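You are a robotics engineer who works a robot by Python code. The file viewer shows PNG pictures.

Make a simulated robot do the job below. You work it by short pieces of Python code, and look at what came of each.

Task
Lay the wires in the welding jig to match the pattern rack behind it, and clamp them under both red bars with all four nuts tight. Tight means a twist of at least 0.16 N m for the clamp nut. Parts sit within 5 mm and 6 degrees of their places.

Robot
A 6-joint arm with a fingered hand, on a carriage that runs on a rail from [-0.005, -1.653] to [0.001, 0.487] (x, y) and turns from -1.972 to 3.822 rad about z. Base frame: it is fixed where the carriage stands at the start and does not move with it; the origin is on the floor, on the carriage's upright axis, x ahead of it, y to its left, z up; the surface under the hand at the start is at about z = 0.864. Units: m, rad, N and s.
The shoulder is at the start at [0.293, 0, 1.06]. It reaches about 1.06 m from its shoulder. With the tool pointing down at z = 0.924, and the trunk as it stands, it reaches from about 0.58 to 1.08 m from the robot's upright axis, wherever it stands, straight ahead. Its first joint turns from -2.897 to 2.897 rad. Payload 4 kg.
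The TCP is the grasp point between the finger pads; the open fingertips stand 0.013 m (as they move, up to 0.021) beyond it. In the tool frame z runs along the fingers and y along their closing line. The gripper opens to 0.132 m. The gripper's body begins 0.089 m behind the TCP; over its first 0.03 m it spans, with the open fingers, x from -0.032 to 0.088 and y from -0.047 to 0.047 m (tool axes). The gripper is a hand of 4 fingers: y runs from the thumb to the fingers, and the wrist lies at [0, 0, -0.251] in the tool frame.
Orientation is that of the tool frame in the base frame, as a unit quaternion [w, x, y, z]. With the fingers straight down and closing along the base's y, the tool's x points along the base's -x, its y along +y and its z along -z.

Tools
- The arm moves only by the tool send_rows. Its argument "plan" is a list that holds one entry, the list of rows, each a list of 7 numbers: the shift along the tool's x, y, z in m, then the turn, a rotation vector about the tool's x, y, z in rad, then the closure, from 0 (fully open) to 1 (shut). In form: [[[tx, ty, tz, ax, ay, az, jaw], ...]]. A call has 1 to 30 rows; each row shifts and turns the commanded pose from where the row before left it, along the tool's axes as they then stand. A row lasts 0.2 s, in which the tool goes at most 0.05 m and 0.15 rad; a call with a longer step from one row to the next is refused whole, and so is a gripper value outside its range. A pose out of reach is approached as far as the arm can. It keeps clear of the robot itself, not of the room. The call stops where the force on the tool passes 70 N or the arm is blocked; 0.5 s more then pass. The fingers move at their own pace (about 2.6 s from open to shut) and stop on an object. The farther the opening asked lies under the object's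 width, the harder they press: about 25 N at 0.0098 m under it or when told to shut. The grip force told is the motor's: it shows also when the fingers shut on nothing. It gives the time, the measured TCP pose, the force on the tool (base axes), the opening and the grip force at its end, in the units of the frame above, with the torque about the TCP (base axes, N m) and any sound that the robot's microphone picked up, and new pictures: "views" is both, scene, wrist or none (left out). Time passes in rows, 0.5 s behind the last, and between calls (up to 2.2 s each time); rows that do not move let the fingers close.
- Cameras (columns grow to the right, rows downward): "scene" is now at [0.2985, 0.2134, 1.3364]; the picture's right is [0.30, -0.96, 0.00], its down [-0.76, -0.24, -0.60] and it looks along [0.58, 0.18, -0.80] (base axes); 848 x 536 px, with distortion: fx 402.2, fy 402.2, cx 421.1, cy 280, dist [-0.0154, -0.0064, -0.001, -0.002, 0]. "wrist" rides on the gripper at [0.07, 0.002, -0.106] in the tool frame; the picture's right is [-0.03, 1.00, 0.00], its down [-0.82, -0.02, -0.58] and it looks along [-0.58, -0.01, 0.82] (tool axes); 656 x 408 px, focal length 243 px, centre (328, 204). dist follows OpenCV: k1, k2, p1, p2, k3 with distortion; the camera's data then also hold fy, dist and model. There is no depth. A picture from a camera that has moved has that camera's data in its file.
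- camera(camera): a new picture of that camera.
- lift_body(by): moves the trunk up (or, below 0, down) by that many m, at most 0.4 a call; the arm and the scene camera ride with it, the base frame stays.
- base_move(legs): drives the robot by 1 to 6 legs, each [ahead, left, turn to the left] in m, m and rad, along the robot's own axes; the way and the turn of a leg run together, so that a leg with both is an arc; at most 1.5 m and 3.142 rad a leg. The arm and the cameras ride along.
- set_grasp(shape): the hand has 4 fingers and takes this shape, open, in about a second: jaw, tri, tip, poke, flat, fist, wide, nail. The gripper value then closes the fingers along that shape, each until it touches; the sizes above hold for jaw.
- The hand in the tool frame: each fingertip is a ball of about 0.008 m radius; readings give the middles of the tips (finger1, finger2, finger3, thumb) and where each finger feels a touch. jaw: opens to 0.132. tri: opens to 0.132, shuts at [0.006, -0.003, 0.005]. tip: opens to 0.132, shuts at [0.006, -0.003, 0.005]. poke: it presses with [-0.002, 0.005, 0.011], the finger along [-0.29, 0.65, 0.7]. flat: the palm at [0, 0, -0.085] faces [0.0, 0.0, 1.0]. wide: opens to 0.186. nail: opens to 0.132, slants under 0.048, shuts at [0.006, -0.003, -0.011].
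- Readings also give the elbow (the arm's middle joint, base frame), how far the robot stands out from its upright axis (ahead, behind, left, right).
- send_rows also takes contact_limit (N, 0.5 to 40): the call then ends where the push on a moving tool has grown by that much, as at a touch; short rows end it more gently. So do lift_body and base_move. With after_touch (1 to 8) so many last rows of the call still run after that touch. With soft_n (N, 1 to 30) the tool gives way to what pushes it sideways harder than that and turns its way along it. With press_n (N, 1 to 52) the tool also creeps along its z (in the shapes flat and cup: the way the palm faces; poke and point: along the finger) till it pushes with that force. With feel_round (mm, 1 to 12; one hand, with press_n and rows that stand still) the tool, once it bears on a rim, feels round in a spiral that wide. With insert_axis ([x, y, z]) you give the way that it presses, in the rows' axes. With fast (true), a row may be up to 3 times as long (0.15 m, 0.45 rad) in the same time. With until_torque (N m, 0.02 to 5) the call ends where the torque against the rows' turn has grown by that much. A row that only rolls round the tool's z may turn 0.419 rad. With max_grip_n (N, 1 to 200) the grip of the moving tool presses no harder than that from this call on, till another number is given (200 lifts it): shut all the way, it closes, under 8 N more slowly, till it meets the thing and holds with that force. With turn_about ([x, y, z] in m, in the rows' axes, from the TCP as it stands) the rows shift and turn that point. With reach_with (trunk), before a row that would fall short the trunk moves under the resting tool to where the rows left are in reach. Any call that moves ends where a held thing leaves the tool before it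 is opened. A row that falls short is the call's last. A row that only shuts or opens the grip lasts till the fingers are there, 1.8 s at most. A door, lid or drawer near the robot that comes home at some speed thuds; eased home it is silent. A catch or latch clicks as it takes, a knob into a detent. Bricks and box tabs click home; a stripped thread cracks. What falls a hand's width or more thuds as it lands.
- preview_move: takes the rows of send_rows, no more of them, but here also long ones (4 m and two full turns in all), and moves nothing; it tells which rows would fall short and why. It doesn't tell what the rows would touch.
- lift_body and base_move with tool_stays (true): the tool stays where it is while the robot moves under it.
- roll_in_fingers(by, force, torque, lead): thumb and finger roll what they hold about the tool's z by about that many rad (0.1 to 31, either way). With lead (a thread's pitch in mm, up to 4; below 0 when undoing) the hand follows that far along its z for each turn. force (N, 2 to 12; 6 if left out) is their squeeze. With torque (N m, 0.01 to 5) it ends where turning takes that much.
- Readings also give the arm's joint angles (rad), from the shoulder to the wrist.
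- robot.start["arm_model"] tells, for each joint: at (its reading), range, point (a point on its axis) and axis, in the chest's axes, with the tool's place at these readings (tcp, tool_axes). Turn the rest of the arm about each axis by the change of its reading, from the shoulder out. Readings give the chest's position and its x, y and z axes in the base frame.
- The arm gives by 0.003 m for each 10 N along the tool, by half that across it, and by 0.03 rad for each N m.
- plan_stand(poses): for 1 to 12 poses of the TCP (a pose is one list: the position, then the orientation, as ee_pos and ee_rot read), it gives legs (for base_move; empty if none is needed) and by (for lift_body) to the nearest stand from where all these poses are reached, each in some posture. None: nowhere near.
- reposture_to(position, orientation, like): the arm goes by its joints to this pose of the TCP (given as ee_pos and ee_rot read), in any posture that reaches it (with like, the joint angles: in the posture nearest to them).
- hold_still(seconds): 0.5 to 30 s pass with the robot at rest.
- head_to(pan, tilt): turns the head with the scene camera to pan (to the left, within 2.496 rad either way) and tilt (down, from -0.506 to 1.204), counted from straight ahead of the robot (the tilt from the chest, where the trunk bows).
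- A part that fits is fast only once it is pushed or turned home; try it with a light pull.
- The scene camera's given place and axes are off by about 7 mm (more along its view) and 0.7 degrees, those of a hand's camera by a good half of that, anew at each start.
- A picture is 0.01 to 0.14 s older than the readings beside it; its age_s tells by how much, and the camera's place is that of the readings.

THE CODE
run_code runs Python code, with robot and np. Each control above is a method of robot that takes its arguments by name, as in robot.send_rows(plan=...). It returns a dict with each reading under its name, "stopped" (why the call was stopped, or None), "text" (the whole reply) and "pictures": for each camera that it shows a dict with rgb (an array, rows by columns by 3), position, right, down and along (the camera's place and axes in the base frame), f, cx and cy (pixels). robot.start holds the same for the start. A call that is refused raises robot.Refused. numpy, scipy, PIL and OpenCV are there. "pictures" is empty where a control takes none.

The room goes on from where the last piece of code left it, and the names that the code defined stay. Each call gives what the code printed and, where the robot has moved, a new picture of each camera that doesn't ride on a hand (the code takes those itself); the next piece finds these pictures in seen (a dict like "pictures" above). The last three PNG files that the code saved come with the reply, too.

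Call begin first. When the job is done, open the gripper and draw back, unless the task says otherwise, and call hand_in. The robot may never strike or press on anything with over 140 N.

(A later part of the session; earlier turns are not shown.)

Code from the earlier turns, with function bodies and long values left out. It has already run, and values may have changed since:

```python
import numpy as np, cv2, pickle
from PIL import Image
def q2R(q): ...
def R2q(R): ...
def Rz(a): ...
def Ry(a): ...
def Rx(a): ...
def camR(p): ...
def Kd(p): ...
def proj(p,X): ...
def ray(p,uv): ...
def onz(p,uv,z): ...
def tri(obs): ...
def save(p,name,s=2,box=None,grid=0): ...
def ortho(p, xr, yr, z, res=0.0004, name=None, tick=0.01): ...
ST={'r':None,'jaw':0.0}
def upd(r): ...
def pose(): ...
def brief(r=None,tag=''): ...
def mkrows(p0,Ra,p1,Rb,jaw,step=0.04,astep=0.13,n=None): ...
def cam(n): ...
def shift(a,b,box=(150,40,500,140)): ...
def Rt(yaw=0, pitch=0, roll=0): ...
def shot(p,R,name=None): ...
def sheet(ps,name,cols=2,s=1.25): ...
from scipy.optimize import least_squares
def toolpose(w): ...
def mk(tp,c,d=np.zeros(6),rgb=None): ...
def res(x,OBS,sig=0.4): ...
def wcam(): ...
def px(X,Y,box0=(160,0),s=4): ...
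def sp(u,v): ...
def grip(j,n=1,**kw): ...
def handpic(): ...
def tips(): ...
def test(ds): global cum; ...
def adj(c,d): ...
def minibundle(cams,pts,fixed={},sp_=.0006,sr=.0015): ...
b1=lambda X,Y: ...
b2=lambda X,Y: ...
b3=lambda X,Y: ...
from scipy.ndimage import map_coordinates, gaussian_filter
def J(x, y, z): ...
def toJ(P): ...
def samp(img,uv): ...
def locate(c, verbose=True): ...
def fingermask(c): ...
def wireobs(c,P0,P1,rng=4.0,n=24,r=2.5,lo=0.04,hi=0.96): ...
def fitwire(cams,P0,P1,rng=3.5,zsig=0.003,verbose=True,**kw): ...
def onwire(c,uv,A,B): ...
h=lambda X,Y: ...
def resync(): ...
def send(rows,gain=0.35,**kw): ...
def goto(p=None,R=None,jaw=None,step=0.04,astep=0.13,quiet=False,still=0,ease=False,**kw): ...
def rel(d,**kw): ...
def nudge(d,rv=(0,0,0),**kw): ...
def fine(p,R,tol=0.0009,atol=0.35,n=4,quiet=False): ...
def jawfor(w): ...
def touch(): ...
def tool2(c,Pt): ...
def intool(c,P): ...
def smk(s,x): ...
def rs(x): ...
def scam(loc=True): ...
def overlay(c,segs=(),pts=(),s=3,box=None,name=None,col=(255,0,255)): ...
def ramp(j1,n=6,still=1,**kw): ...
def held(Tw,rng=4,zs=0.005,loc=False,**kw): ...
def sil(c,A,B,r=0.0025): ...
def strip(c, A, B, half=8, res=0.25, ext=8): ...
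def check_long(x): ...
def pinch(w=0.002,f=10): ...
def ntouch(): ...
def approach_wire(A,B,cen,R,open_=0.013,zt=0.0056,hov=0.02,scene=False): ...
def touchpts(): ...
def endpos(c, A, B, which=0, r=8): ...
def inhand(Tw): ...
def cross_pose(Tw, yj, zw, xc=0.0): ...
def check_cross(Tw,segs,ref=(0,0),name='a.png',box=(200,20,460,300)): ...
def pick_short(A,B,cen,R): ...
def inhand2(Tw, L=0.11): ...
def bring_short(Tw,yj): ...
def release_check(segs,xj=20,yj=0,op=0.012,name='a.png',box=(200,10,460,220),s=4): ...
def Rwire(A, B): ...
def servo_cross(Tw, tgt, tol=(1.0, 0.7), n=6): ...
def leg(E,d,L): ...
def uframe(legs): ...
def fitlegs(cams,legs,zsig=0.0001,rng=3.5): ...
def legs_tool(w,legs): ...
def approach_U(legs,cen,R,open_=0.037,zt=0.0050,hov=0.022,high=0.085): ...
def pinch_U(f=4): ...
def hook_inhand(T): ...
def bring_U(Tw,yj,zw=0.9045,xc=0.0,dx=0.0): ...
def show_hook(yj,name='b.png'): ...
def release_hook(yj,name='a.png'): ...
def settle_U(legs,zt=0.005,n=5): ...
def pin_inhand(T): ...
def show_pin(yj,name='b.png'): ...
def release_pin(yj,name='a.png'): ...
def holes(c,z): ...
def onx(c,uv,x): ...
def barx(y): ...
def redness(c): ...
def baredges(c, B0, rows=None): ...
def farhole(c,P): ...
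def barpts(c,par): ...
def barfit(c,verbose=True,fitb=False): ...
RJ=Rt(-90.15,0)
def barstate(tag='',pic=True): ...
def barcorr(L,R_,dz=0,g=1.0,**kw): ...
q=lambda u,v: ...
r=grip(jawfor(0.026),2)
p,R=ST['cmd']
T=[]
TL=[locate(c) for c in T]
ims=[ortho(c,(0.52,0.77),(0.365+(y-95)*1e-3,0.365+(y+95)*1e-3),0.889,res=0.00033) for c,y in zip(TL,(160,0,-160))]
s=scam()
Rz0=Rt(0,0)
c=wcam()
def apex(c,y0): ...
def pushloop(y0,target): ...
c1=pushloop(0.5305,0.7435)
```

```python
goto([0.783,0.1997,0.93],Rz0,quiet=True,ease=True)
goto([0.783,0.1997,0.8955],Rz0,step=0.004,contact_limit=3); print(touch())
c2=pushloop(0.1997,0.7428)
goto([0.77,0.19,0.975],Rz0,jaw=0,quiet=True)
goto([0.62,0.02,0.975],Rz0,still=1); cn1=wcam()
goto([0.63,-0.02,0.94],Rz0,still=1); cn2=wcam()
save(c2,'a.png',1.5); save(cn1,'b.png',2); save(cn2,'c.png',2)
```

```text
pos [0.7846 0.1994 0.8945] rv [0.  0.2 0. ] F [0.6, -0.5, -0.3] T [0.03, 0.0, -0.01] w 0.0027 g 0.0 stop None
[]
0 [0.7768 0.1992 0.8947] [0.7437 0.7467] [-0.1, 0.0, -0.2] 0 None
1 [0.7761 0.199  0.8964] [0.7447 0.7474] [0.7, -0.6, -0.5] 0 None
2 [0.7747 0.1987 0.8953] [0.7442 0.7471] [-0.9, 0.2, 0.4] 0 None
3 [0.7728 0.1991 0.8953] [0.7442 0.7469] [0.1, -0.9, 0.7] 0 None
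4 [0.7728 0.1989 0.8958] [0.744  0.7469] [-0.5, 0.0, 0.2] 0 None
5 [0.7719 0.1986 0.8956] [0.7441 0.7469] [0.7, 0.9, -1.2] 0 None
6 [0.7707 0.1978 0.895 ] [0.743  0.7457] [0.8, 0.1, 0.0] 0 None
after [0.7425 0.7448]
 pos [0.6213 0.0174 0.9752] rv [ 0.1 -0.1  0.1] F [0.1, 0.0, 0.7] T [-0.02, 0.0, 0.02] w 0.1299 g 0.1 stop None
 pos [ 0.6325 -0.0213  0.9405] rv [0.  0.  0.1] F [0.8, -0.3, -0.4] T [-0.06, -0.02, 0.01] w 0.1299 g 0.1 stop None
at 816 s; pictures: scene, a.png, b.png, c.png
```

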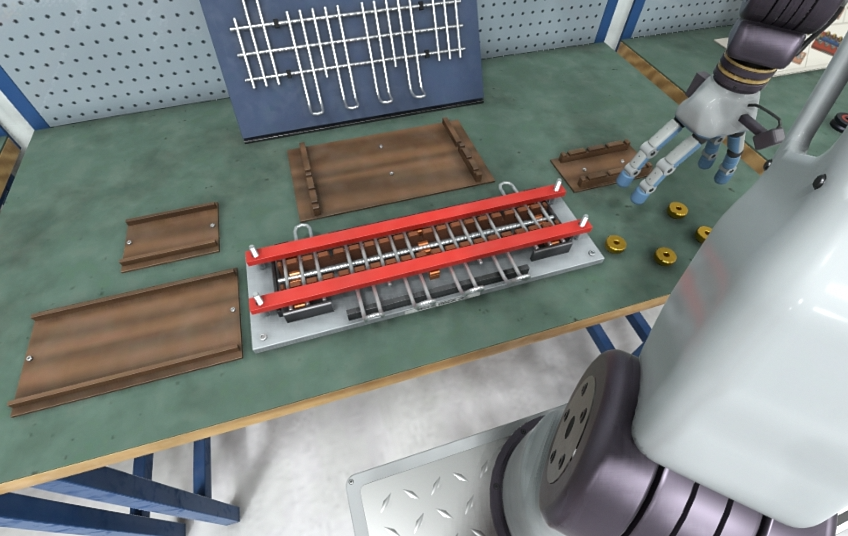

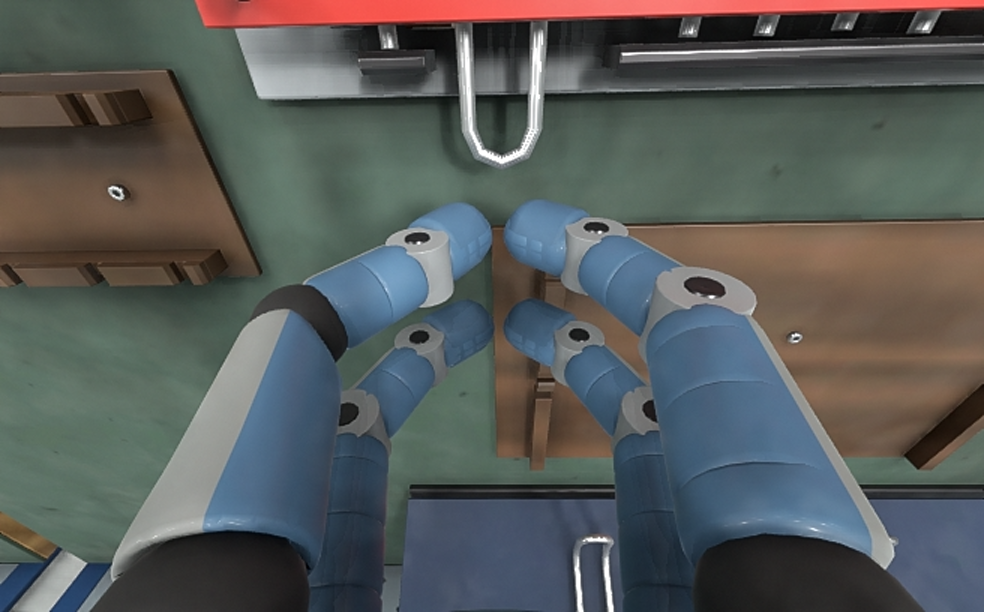

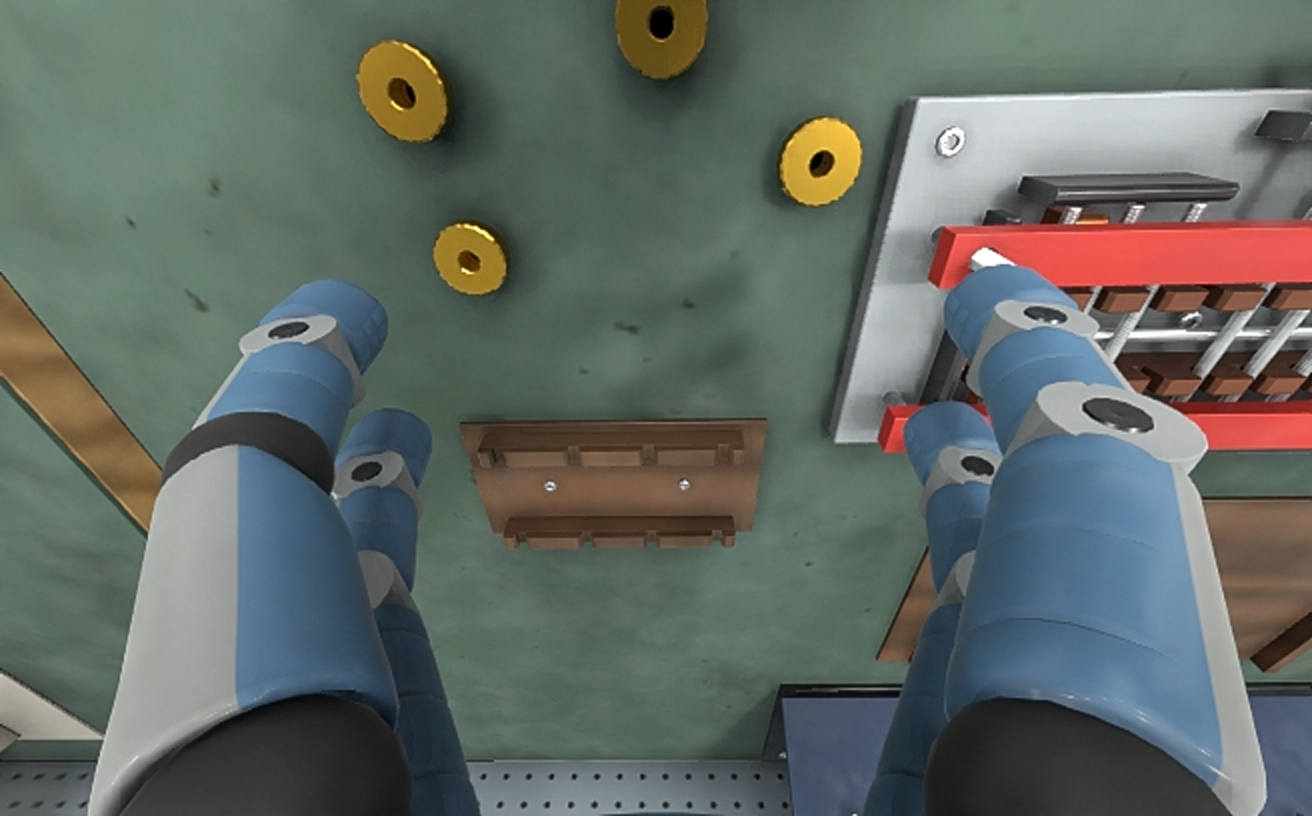

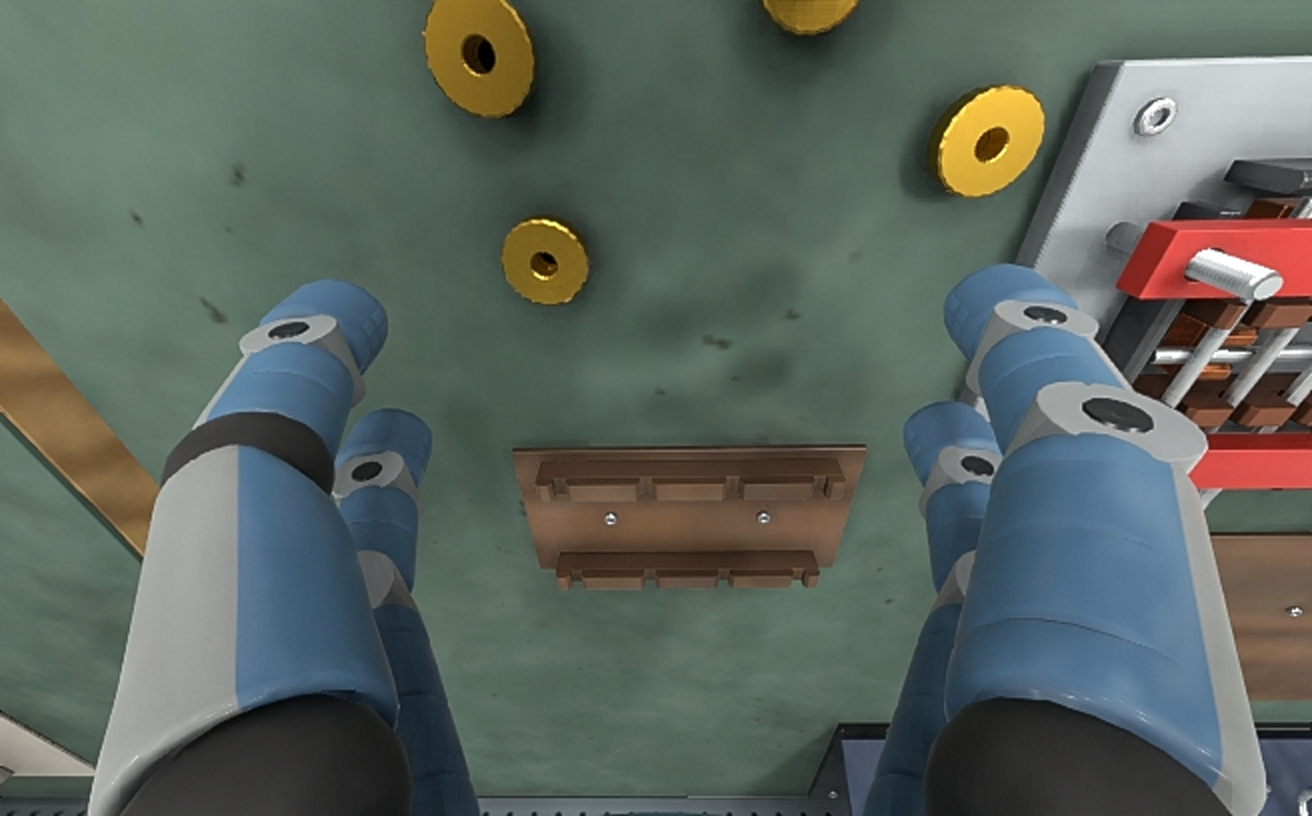

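```python
a=save(cn2,None,10,box=(570,105,650,165)); b=save(cn2,None,10,box=(455,38,535,98))
Image.fromarray(np.hstack([a,b])).save('a.png')
# thread pitch
zs=np.arange(0.902,0.920,0.0001); S=J(-40,-232,0)
v=cn2['position']-S; v[2]=0; v/=np.linalg.norm(v)
im=cn2['rgb'].astype(np.float32).mean(2)
for ang in (-30,0,30):
    d=Rz(np.radians(ang))@v*0.004
    pr=samp(im,proj(cn2,np.c_[np.full_like(zs,S[0]+d[0]),np.full_like(zs,S[1]+d[1]),zs]))
    pr=(pr-gaussian_filter(pr,15))*np.hanning(len(pr)); fs=np.arange(0.25,1.3,0.01)
    sp_=np.abs([np.sum(pr*np.exp(2j*np.pi*f*zs*1e3)) for f in fs]); print(ang,1/fs[sp_.argmax()],sp_.max())
def yellow(c):
    im=c['rgb'].astype(np.float32); return (im[...,0]+im[...,1])/2-im[...,2]
def nuts(c,z):
    f=yellow(c); im=c['rgb'].astype(np.float32); m=((f>85)&(im[...,0]>im[...,1])&(im[...,1]>0.55*im[...,0])).astype(np.uint8)
    cs,_=cv2.findContours(m,cv2.RETR_EXTERNAL,cv2.CHAIN_APPROX_NONE); out=[]
    for cc in cs:
        q=cc[:,0].astype(float)
        if len(q)<50: continue
        q=q[(q[:,1]>1)&(q[:,1]<406)]
        P=onz(c,q,z)[:,:2]
        s=least_squares(lambda x:(np.linalg.norm(P-x[:2],axis=1)-x[2])*1e3,np.r_[P.mean(0),0.014],loss='soft_l1',f_scale=0.3,x_scale=1e-3)
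        out.append(np.r_[s.x,np.median(np.abs(s.fun))].round(4))
    return out
for z in (0.871,0.873,0.875):
    print(z); print(nuts(cn1,z)); print(nuts(cn2,z))
```

```text
-30 2.9411764705882346 9.598126780247053
0 3.03030303030303 94.60763002870715
30 1.2820512820512813 180.56125549787149
0.871
[array([ 0.6207, -0.0629,  0.0138,  0.2757]), array([0.5869, 0.0787, 0.0143, 0.1588]), array([ 0.561 , -0.072 ,  0.0139,  0.221 ])]
[array([ 0.6213, -0.0617,  0.0131,  0.6533]), array([0.5881, 0.0801, 0.0146, 0.1894]), array([0.5491, 0.023 , 0.0095, 0.3891]), array([ 0.558 , -0.0733,  0.0102,  2.3914])]
0.873
[array([ 0.62  , -0.0621,  0.0137,  0.2728]), array([0.5866, 0.0781, 0.0142, 0.1574]), array([ 0.5609, -0.0711,  0.0137,  0.2188])]
[array([ 0.6206, -0.0612,  0.0129,  0.6447]), array([0.5878, 0.0789, 0.0144, 0.1871]), array([0.5493, 0.0225, 0.0094, 0.3858]), array([ 0.5581, -0.0727,  0.01  ,  2.3634])]
0.875
[array([ 0.6194, -0.0612,  0.0136,  0.27  ]), array([0.5863, 0.0775, 0.014 , 0.1559]), array([ 0.5609, -0.0702,  0.0136,  0.2167])]
[array([ 0.62  , -0.0607,  0.0128,  0.6362]), array([0.5876, 0.0778, 0.0143, 0.1849]), array([0.5495, 0.022 , 0.0093, 0.3824]), array([ 0.5582, -0.0721,  0.0099,  2.3356])]
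at 816 s; pictures: a.png
```

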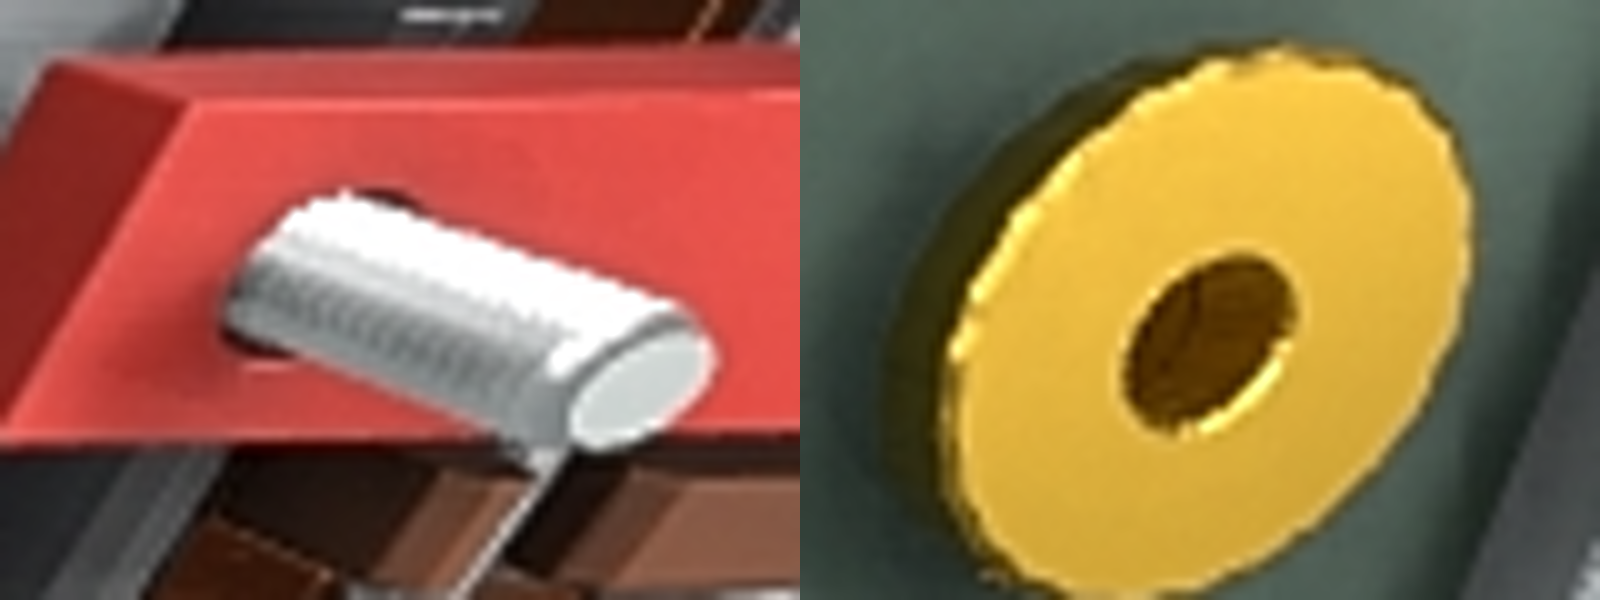

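```python
goto([0.63,-0.01,0.96],Rt(-90,0),quiet=True)
goto([0.625,-0.01,0.94],Rt(-90,-25),quiet=True)
goto([0.625,-0.01,0.912],Rt(-90,-25),still=1,ease=True); cn3=wcam()
q=proj(cn3,np.array([0.6205,-0.062,0.868]))[0]
segs=[]
th=np.linspace(0,2*np.pi,25)
for z in (0.861,0.873):
    P=np.c_[0.6205+0.014*np.cos(th),-0.062+0.014*np.sin(th),np.full_like(th,z)]; segs+=list(zip(P[:-1],P[1:]))
box=(int(q[0])-40,int(q[1])-35,int(q[0])+40,int(q[1])+35)
Image.fromarray(np.hstack([save(cn3,None,10,box=box),overlay(cn3,segs,s=10,box=box)])).save('a.png'); save(cn3,'b.png',2)
```

```text
pos [ 0.6243 -0.0075  0.9121] rv [-19.3 -19.2 -88.3] F [0.3, 0.6, -0.2] T [0.04, 0.01, 0.03] w 0.1299 g 0.1 stop None
at 821 s; pictures: scene, a.png, b.png
```

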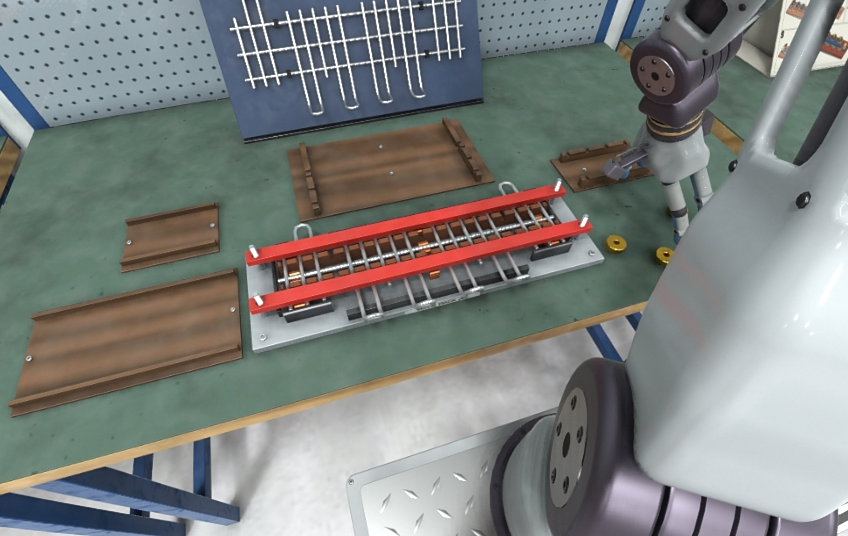

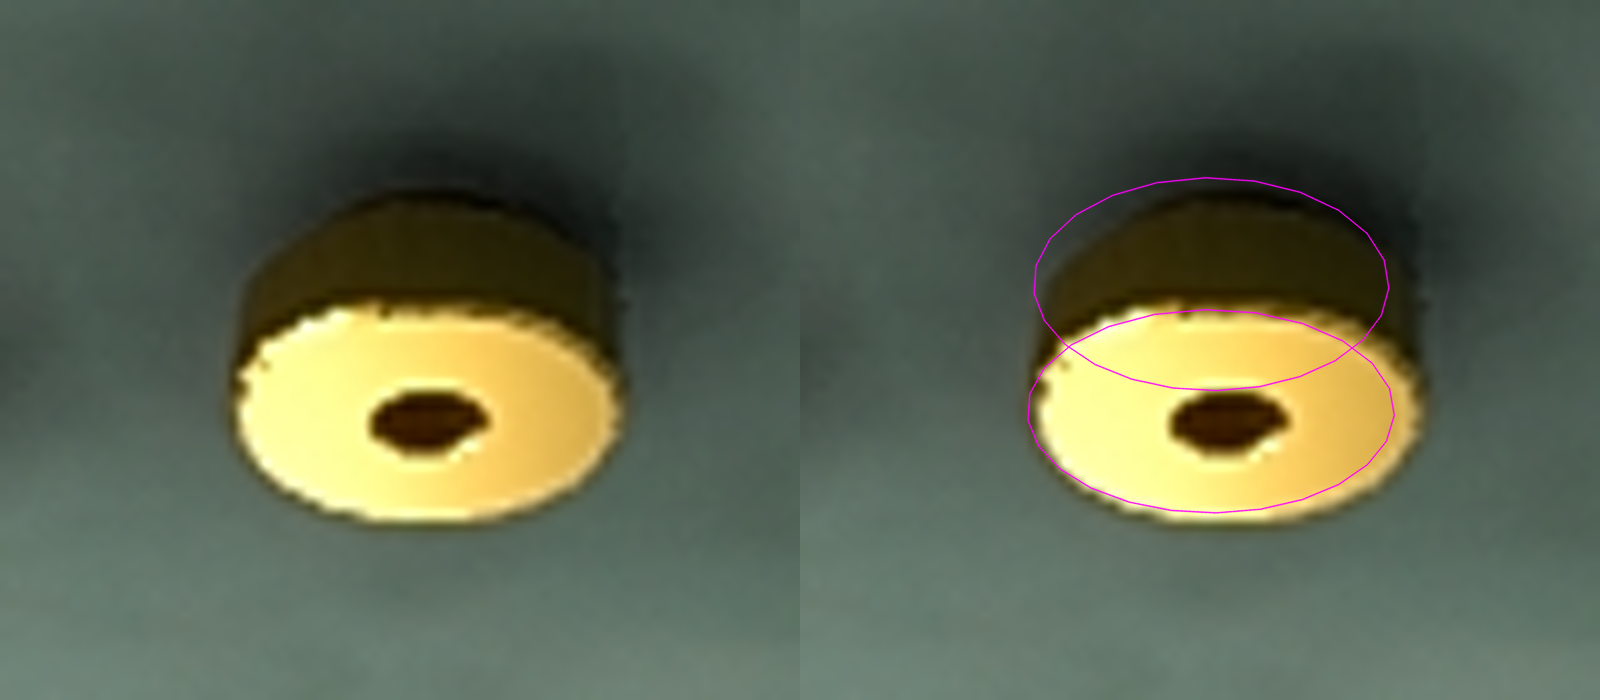

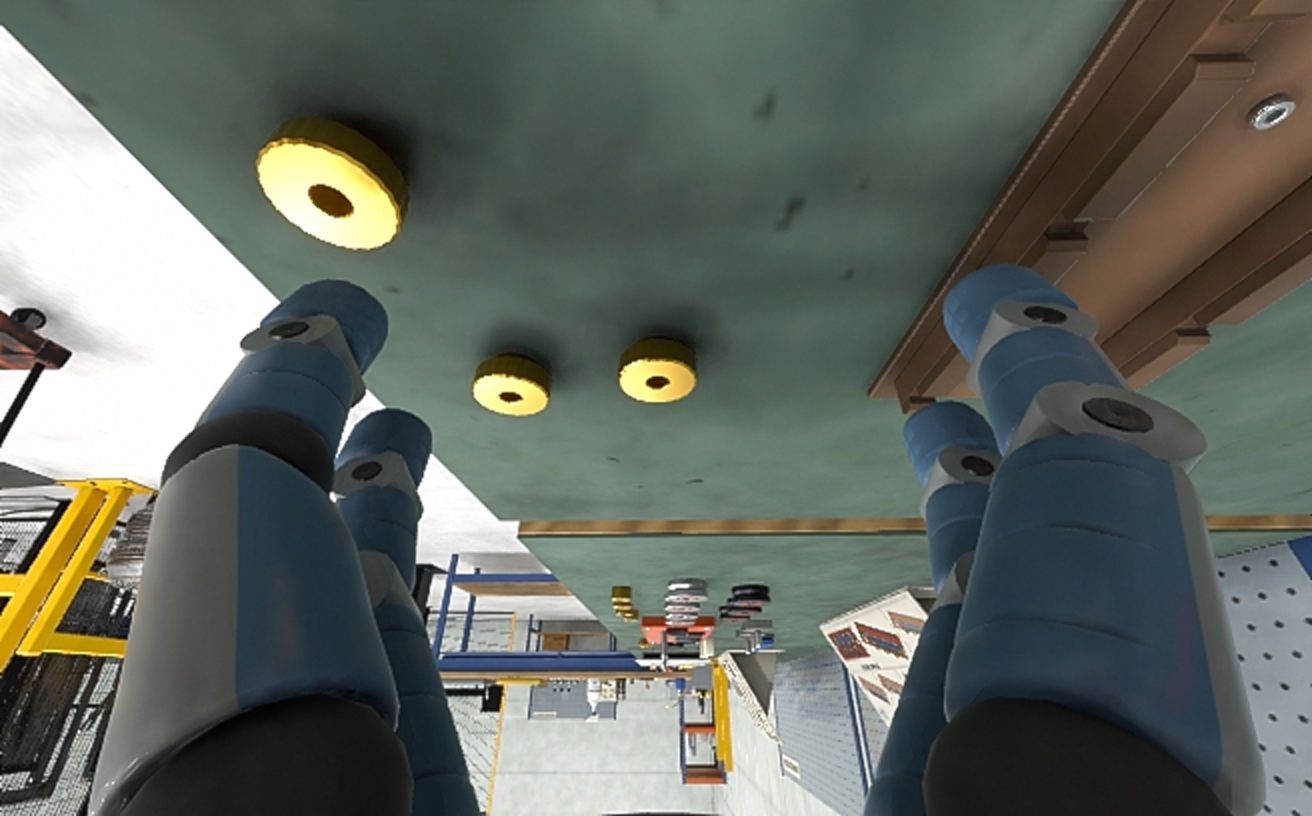

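```python
print(tri([(cn1,np.array([469,260.5])/2-.25),(cn2,np.array([544,263.5])/2-.25),(cn3,np.array([657.5,382.5])/2-.25)]))
goto([0.625,-0.01,0.96],Rt(-90,0),quiet=True)
goto([0.621,-0.0615,0.95],Rt(0,0),quiet=True)
r=upd(robot.set_grasp(shape='nail')); ST['jaw']=0; print(tips())
print(jawfor(0.028))
grip(jawfor(0.028),2); brief(); print(tips(),ST['r']['fingertips'])
goto([0.621,-0.0615,0.885],Rt(0,0),ease=True,quiet=True); fine(np.array([0.621,-0.0615,0.883]),Rt(0,0))
c=wcam(); save(c,'a.png',2)
```

```text
(array([ 0.6212, -0.062 ,  0.8734]), [[0.6, 1.2], [-0.7, -0.3], [-1.0, -0.3]])
gapA 132.5 gapB 132.5 midA -0.1 midB -0.1 z [4.4 5.2 4.6 5. ]
0.7878787878787878
 pos [ 0.6201 -0.0606  0.9503] rv [0.  0.1 0. ] F [-0.2, -0.6, 0.5] T [0.0, -0.01, -0.03] w 0.0287 g 0.1 stop None
gapA 28.3 gapB 29.0 midA -0.0 midB -0.1 z [ -9.9 -11.  -11.3 -10.1] [[0.0178, 0.0221, -0.0099], [-0.0179, 0.0224, -0.011], [-0.0178, -0.0226, -0.0113], [0.018, -0.0222, -0.0101]]
fine1 pos [ 0.6206 -0.0617  0.8834] rv [0.  0.1 0. ] F [-0.1, 0.1, -1.1] T [0.0, 0.0, -0.03] w 0.0282 g 0.0 stop None
at 830 s; pictures: scene, a.png
```

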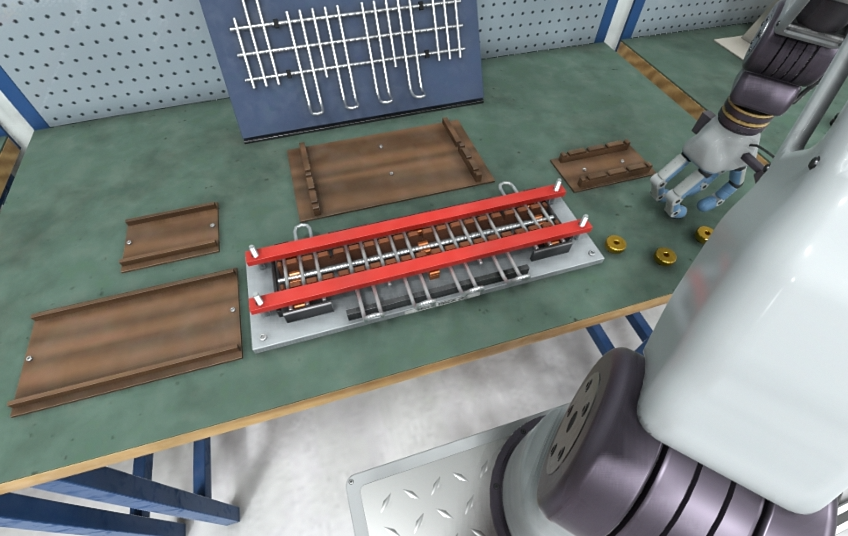

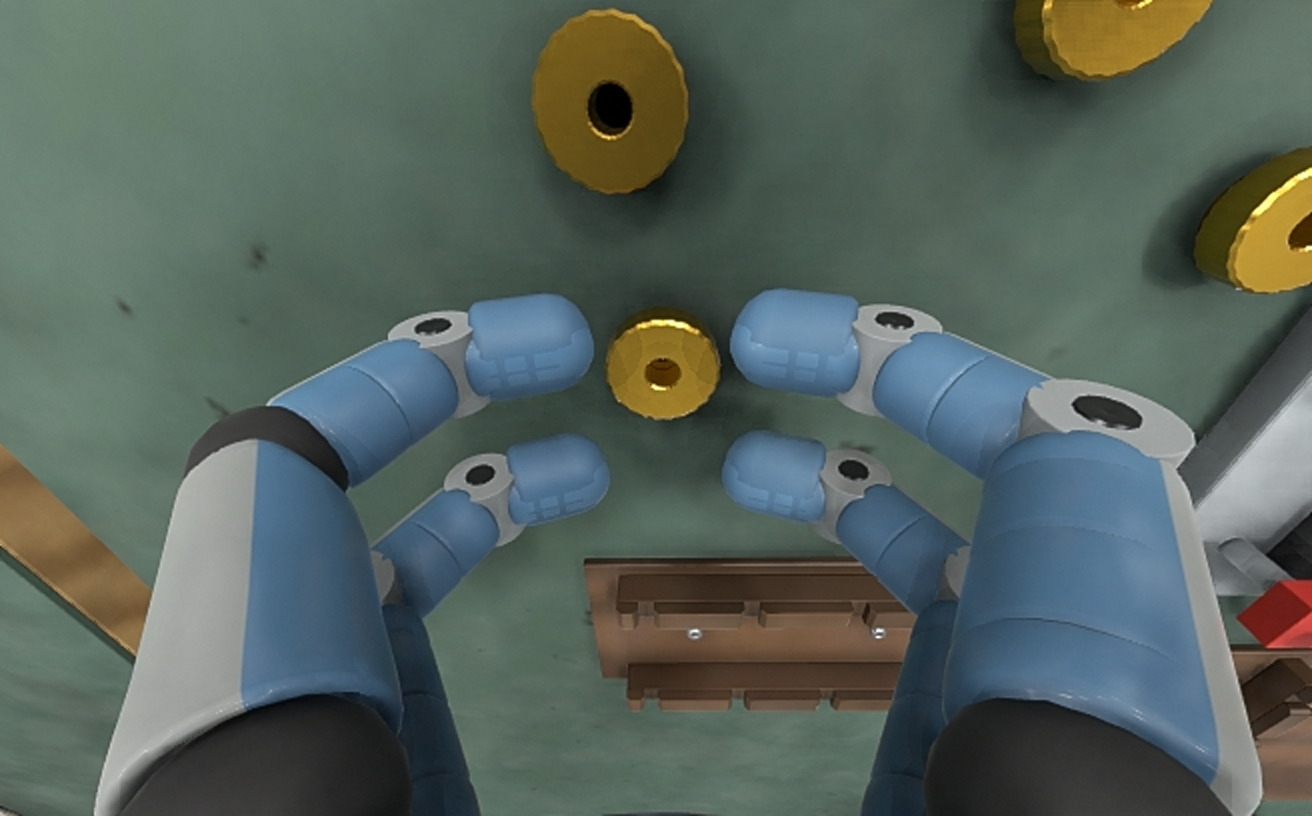

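```python
def ring(P,r,n=None,k=32):
    n=np.array([0,0,1.]) if n is None else np.array(n); a=np.cross(n,[0,1,0.]); a/=np.linalg.norm(a); b=np.cross(n,a)
    th=np.linspace(0,2*np.pi,k+1); Q=np.array(P)+r*(np.cos(th)[:,None]*a+np.sin(th)[:,None]*b); return list(zip(Q[:-1],Q[1:]))
def nutpic(c,P,name=None,n=None,half=(55,45),s=8):
    q=proj(c,np.array(P))[0]; box=(int(q[0])-half[0],int(q[1])-half[1],int(q[0])+half[0],int(q[1])+half[1])
    im=np.hstack([save(c,None,s,box=box),overlay(c,ring(P,0.015,n)+ring(P,0.0042,n),s=s,box=box)])
    if name: Image.fromarray(im).save(name)
    return im
N2=np.array([0.6212,-0.062,0.8732])
i1=nutpic(c,N2)
goto([0.6212,-0.062,0.868],Rt(0,0),step=0.004,quiet=True)
goto([0.6212,-0.062,0.855],Rt(0,0),step=0.0015,contact_limit=2); print(touch(),tips())
c=wcam(); i2=nutpic(c,N2); Image.fromarray(np.vstack([i1,i2])).save('a.png'); print(intool(c,N2))
```

```text
pos [ 0.6212 -0.0634  0.8571] rv [0.  0.1 0. ] F [0.4, 0.2, 1.0] T [-0.01, 0.01, 0.01] w 0.0282 g 0.0 stop stopped in row 9: the force on the tool changed by as much as was asked; the commanded pose now lies on the row's line, as far along as the tool got
['touch: [[0.0177, 0.0173, -0.0024], -, -, -]'] gapA 28.2 gapB 29.0 midA -0.1 midB -0.1 z [-11.5 -11.  -11.3 -10.1]
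[ 0.0001  0.0012 -0.0155]
at 833 s; pictures: scene, a.png
```

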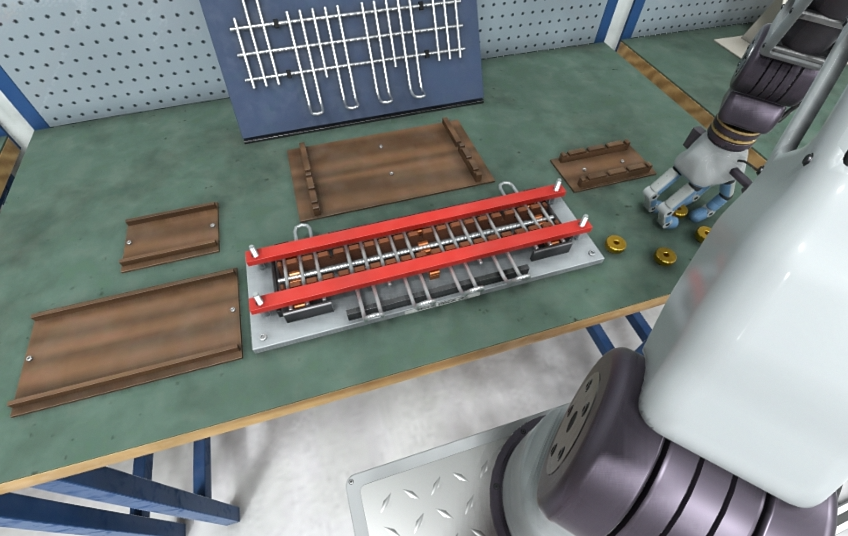

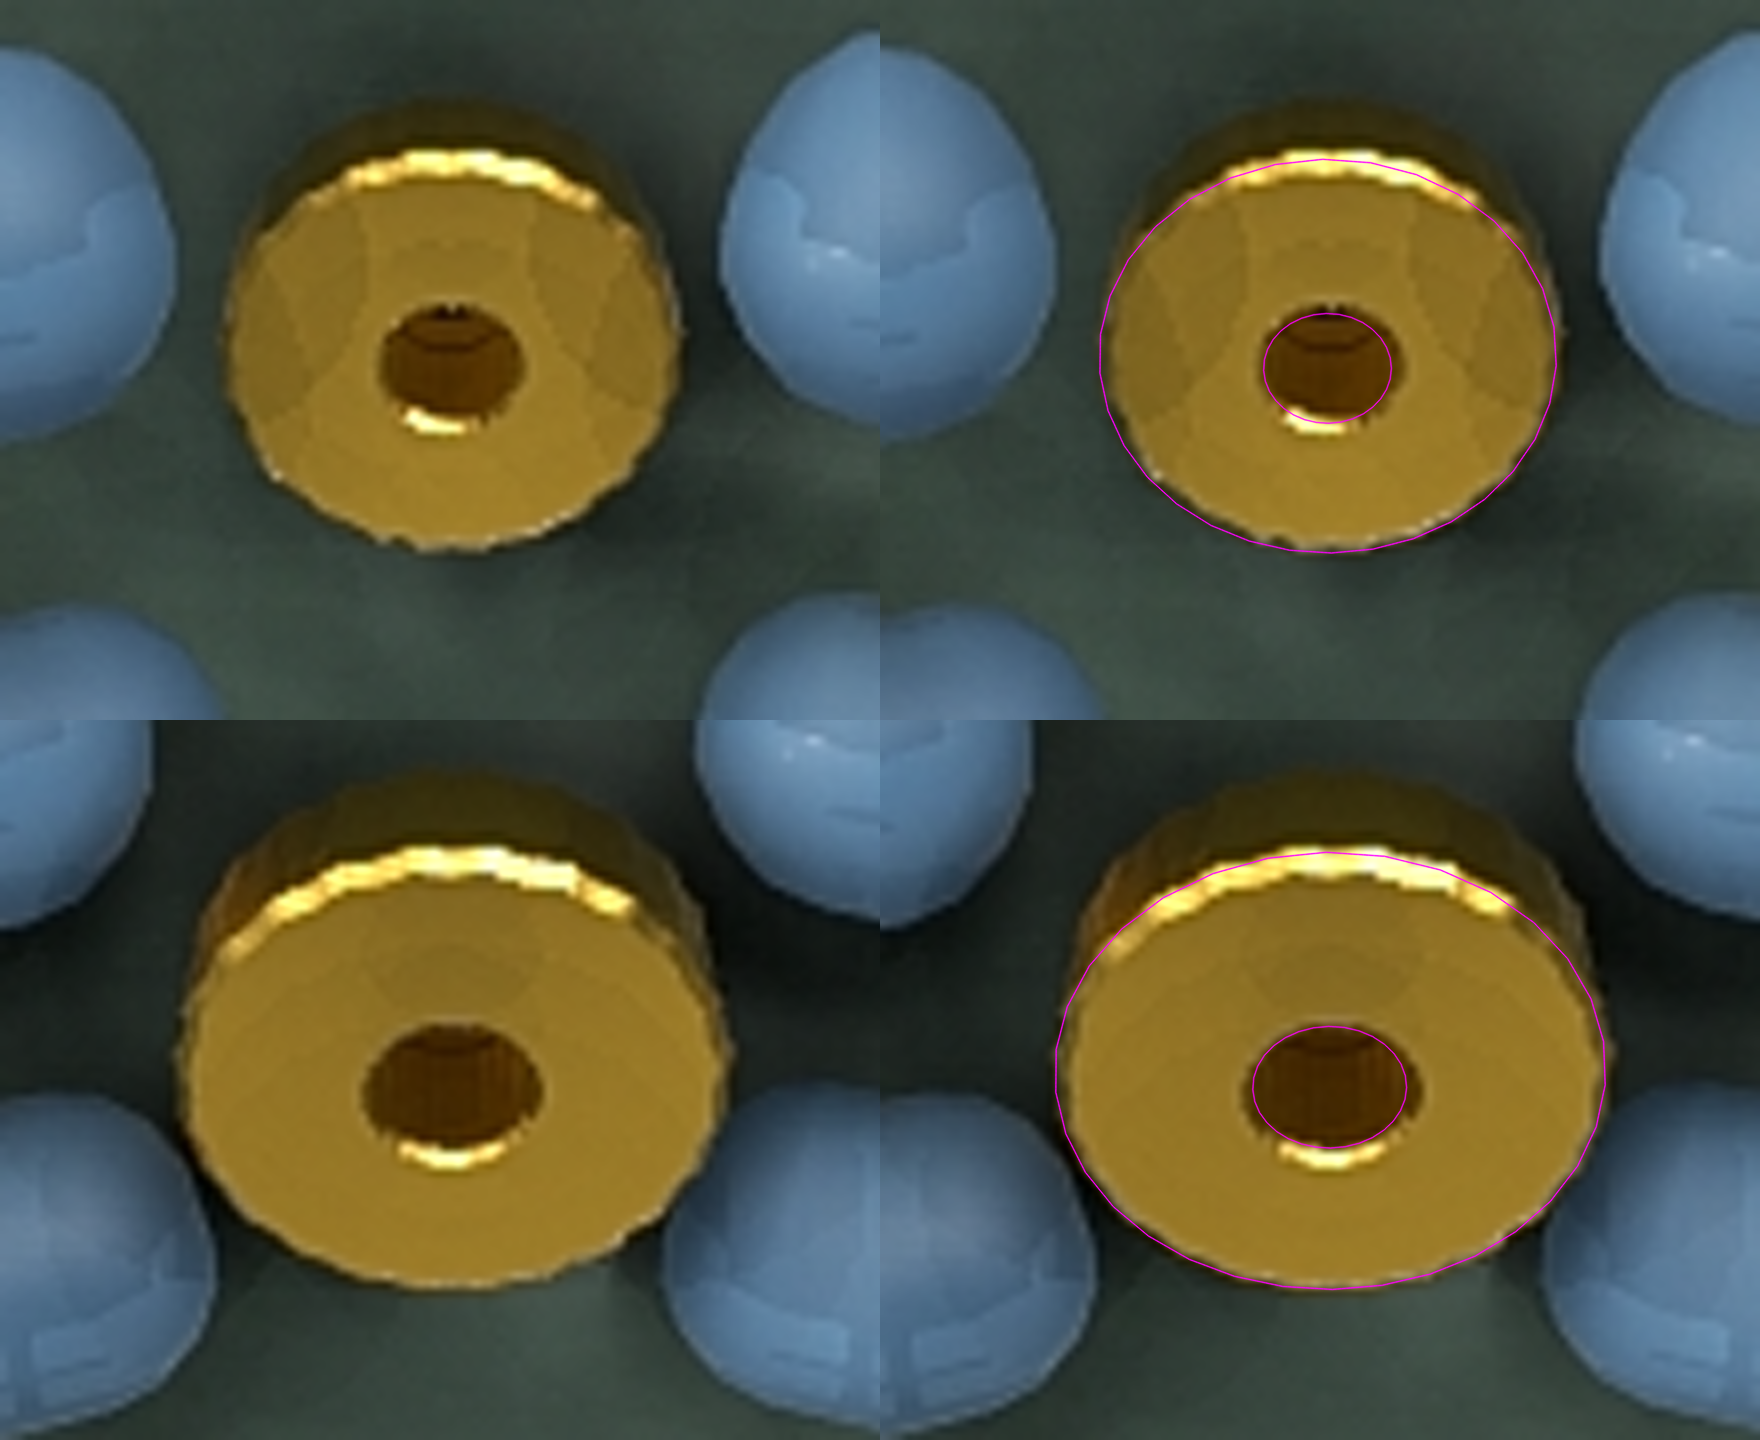

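```python
resync(); nudge([0,0.001,0.0012])
grip(1.0,2,max_grip_n=5); brief(); print(touch(),tips(),ST['r']['fingertips'])
c=wcam(); i1=nutpic(c,N2,'a.png'); save(c,'b.png',2); print(intool(c,N2))
```

```text
pos [ 0.6221 -0.0623  0.8584] rv [0.  0.1 0. ] F [-0.4, 0.1, -0.3] T [-0.01, -0.03, 0.0] w 0.0282 g 0.0 stop None
 pos [ 0.6222 -0.062   0.8584] rv [0.  0.1 0. ] F [0.4, -0.3, -0.5] T [0.0, 0.0, 0.0] w 0.0043 g 3.4 stop None
['touch: [[0.0133, 0.0079, -0.0111], [-0.0126, 0.0054, -0.011], [-0.0129, -0.0063, -0.0108], [0.0137, -0.0084, -0.0116]]'] gapA 6.2 gapB 1.0 midA -0.8 midB 0.1 z [-11.3 -11.2 -10.9 -11.6] [[0.0183, 0.0103, -0.0113], [-0.0182, 0.0086, -0.0112], [-0.0183, -0.0084, -0.0109], [0.018, -0.0119, -0.0116]]
[ 0.0007  0.0004 -0.0149]
at 835 s; pictures: scene, a.png, b.png
```

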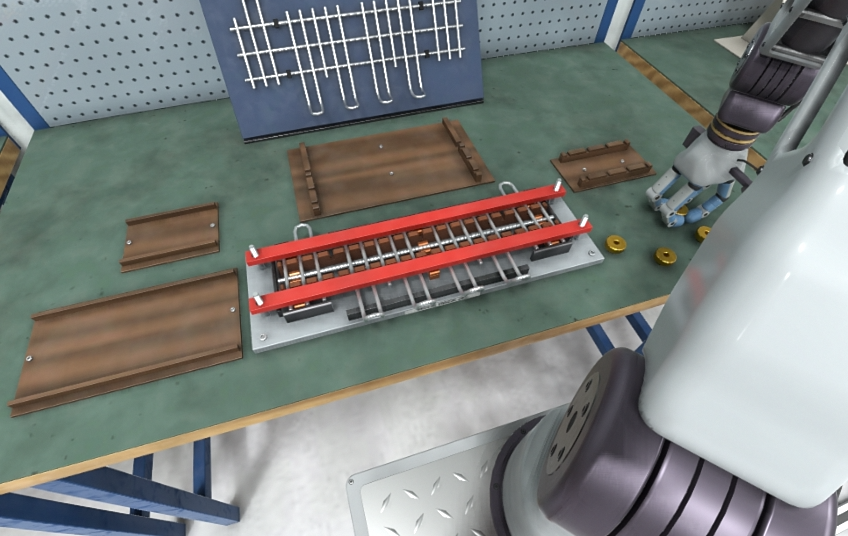

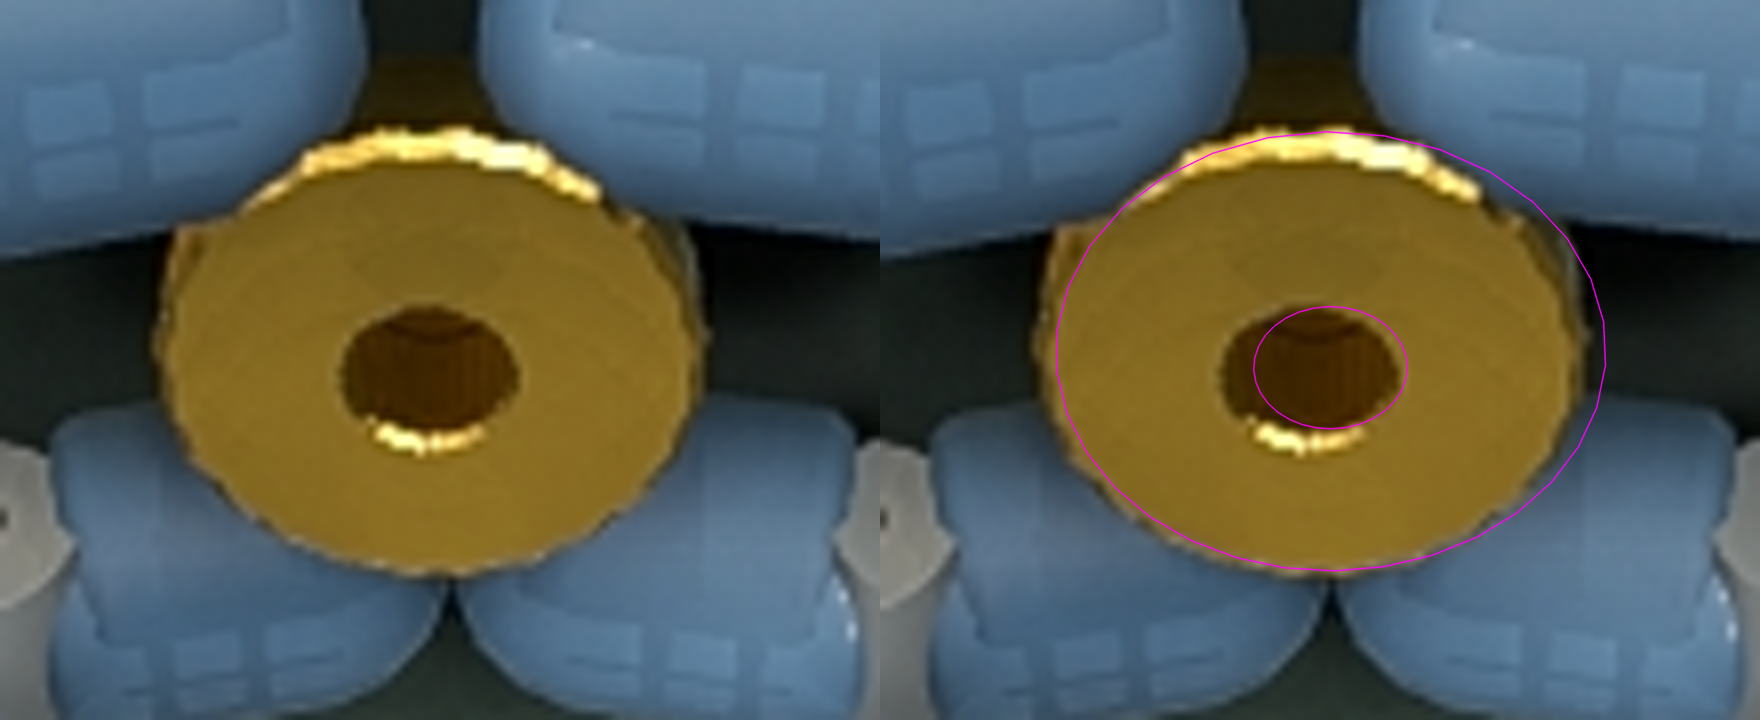

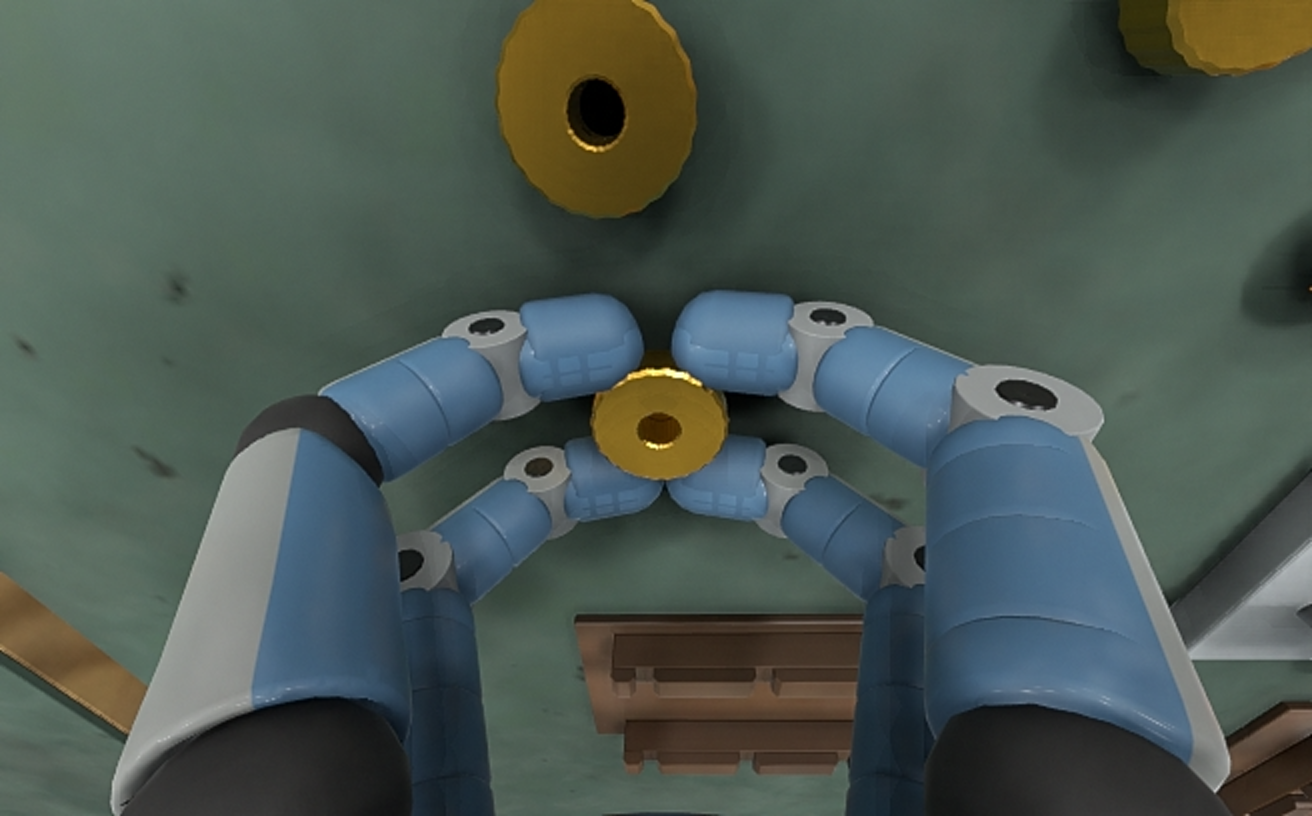

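```python
cN0=c
grip(1.0,2,max_grip_n=6); brief(); print(touch(),tips())
p,R=ST['cmd']; goto(p+[0,0,0.016],R,step=0.004,still=2); print(touch(),tips(),ST['r'].get('mean force'))
c=wcam(); cN1=c
Image.fromarray(np.hstack([save(cN0,None,8,box=(275,170,385,260)),save(c,None,8,box=(275,170,385,260))])).save('a.png')
```

```text
pos [ 0.6222 -0.0621  0.8584] rv [0.  0.1 0. ] F [0.8, -0.8, 0.4] T [0.02, -0.02, 0.02] w 0.0044 g 5.1 stop None
['touch: [[0.0133, 0.0063, -0.0106], [-0.0124, 0.005, -0.0125], [-0.0123, -0.0051, -0.0112], [0.0139, -0.0083, -0.0109]]'] gapA 6.2 gapB 0.0 midA -0.8 midB -0.4 z [-11.3 -11.7 -10.9 -11.6]
 pos [ 0.6229 -0.0619  0.8742] rv [0.  0.1 0. ] F [-0.2, -0.3, -1.5] T [-0.04, 0.0, 0.02] w 0.0043 g 5.8 stop None
['touch: [[0.0135, 0.0072, -0.0103], [-0.0125, 0.0049, -0.0123], [-0.0128, -0.0047, -0.0119], [0.0141, -0.0082, -0.0122]]'] gapA 3.5 gapB 0.5 midA -0.9 midB -0.6 z [-10.7 -11.9 -12.7 -10.9] [-0.29, -0.27, -0.75]
at 838 s; pictures: scene, a.png
```

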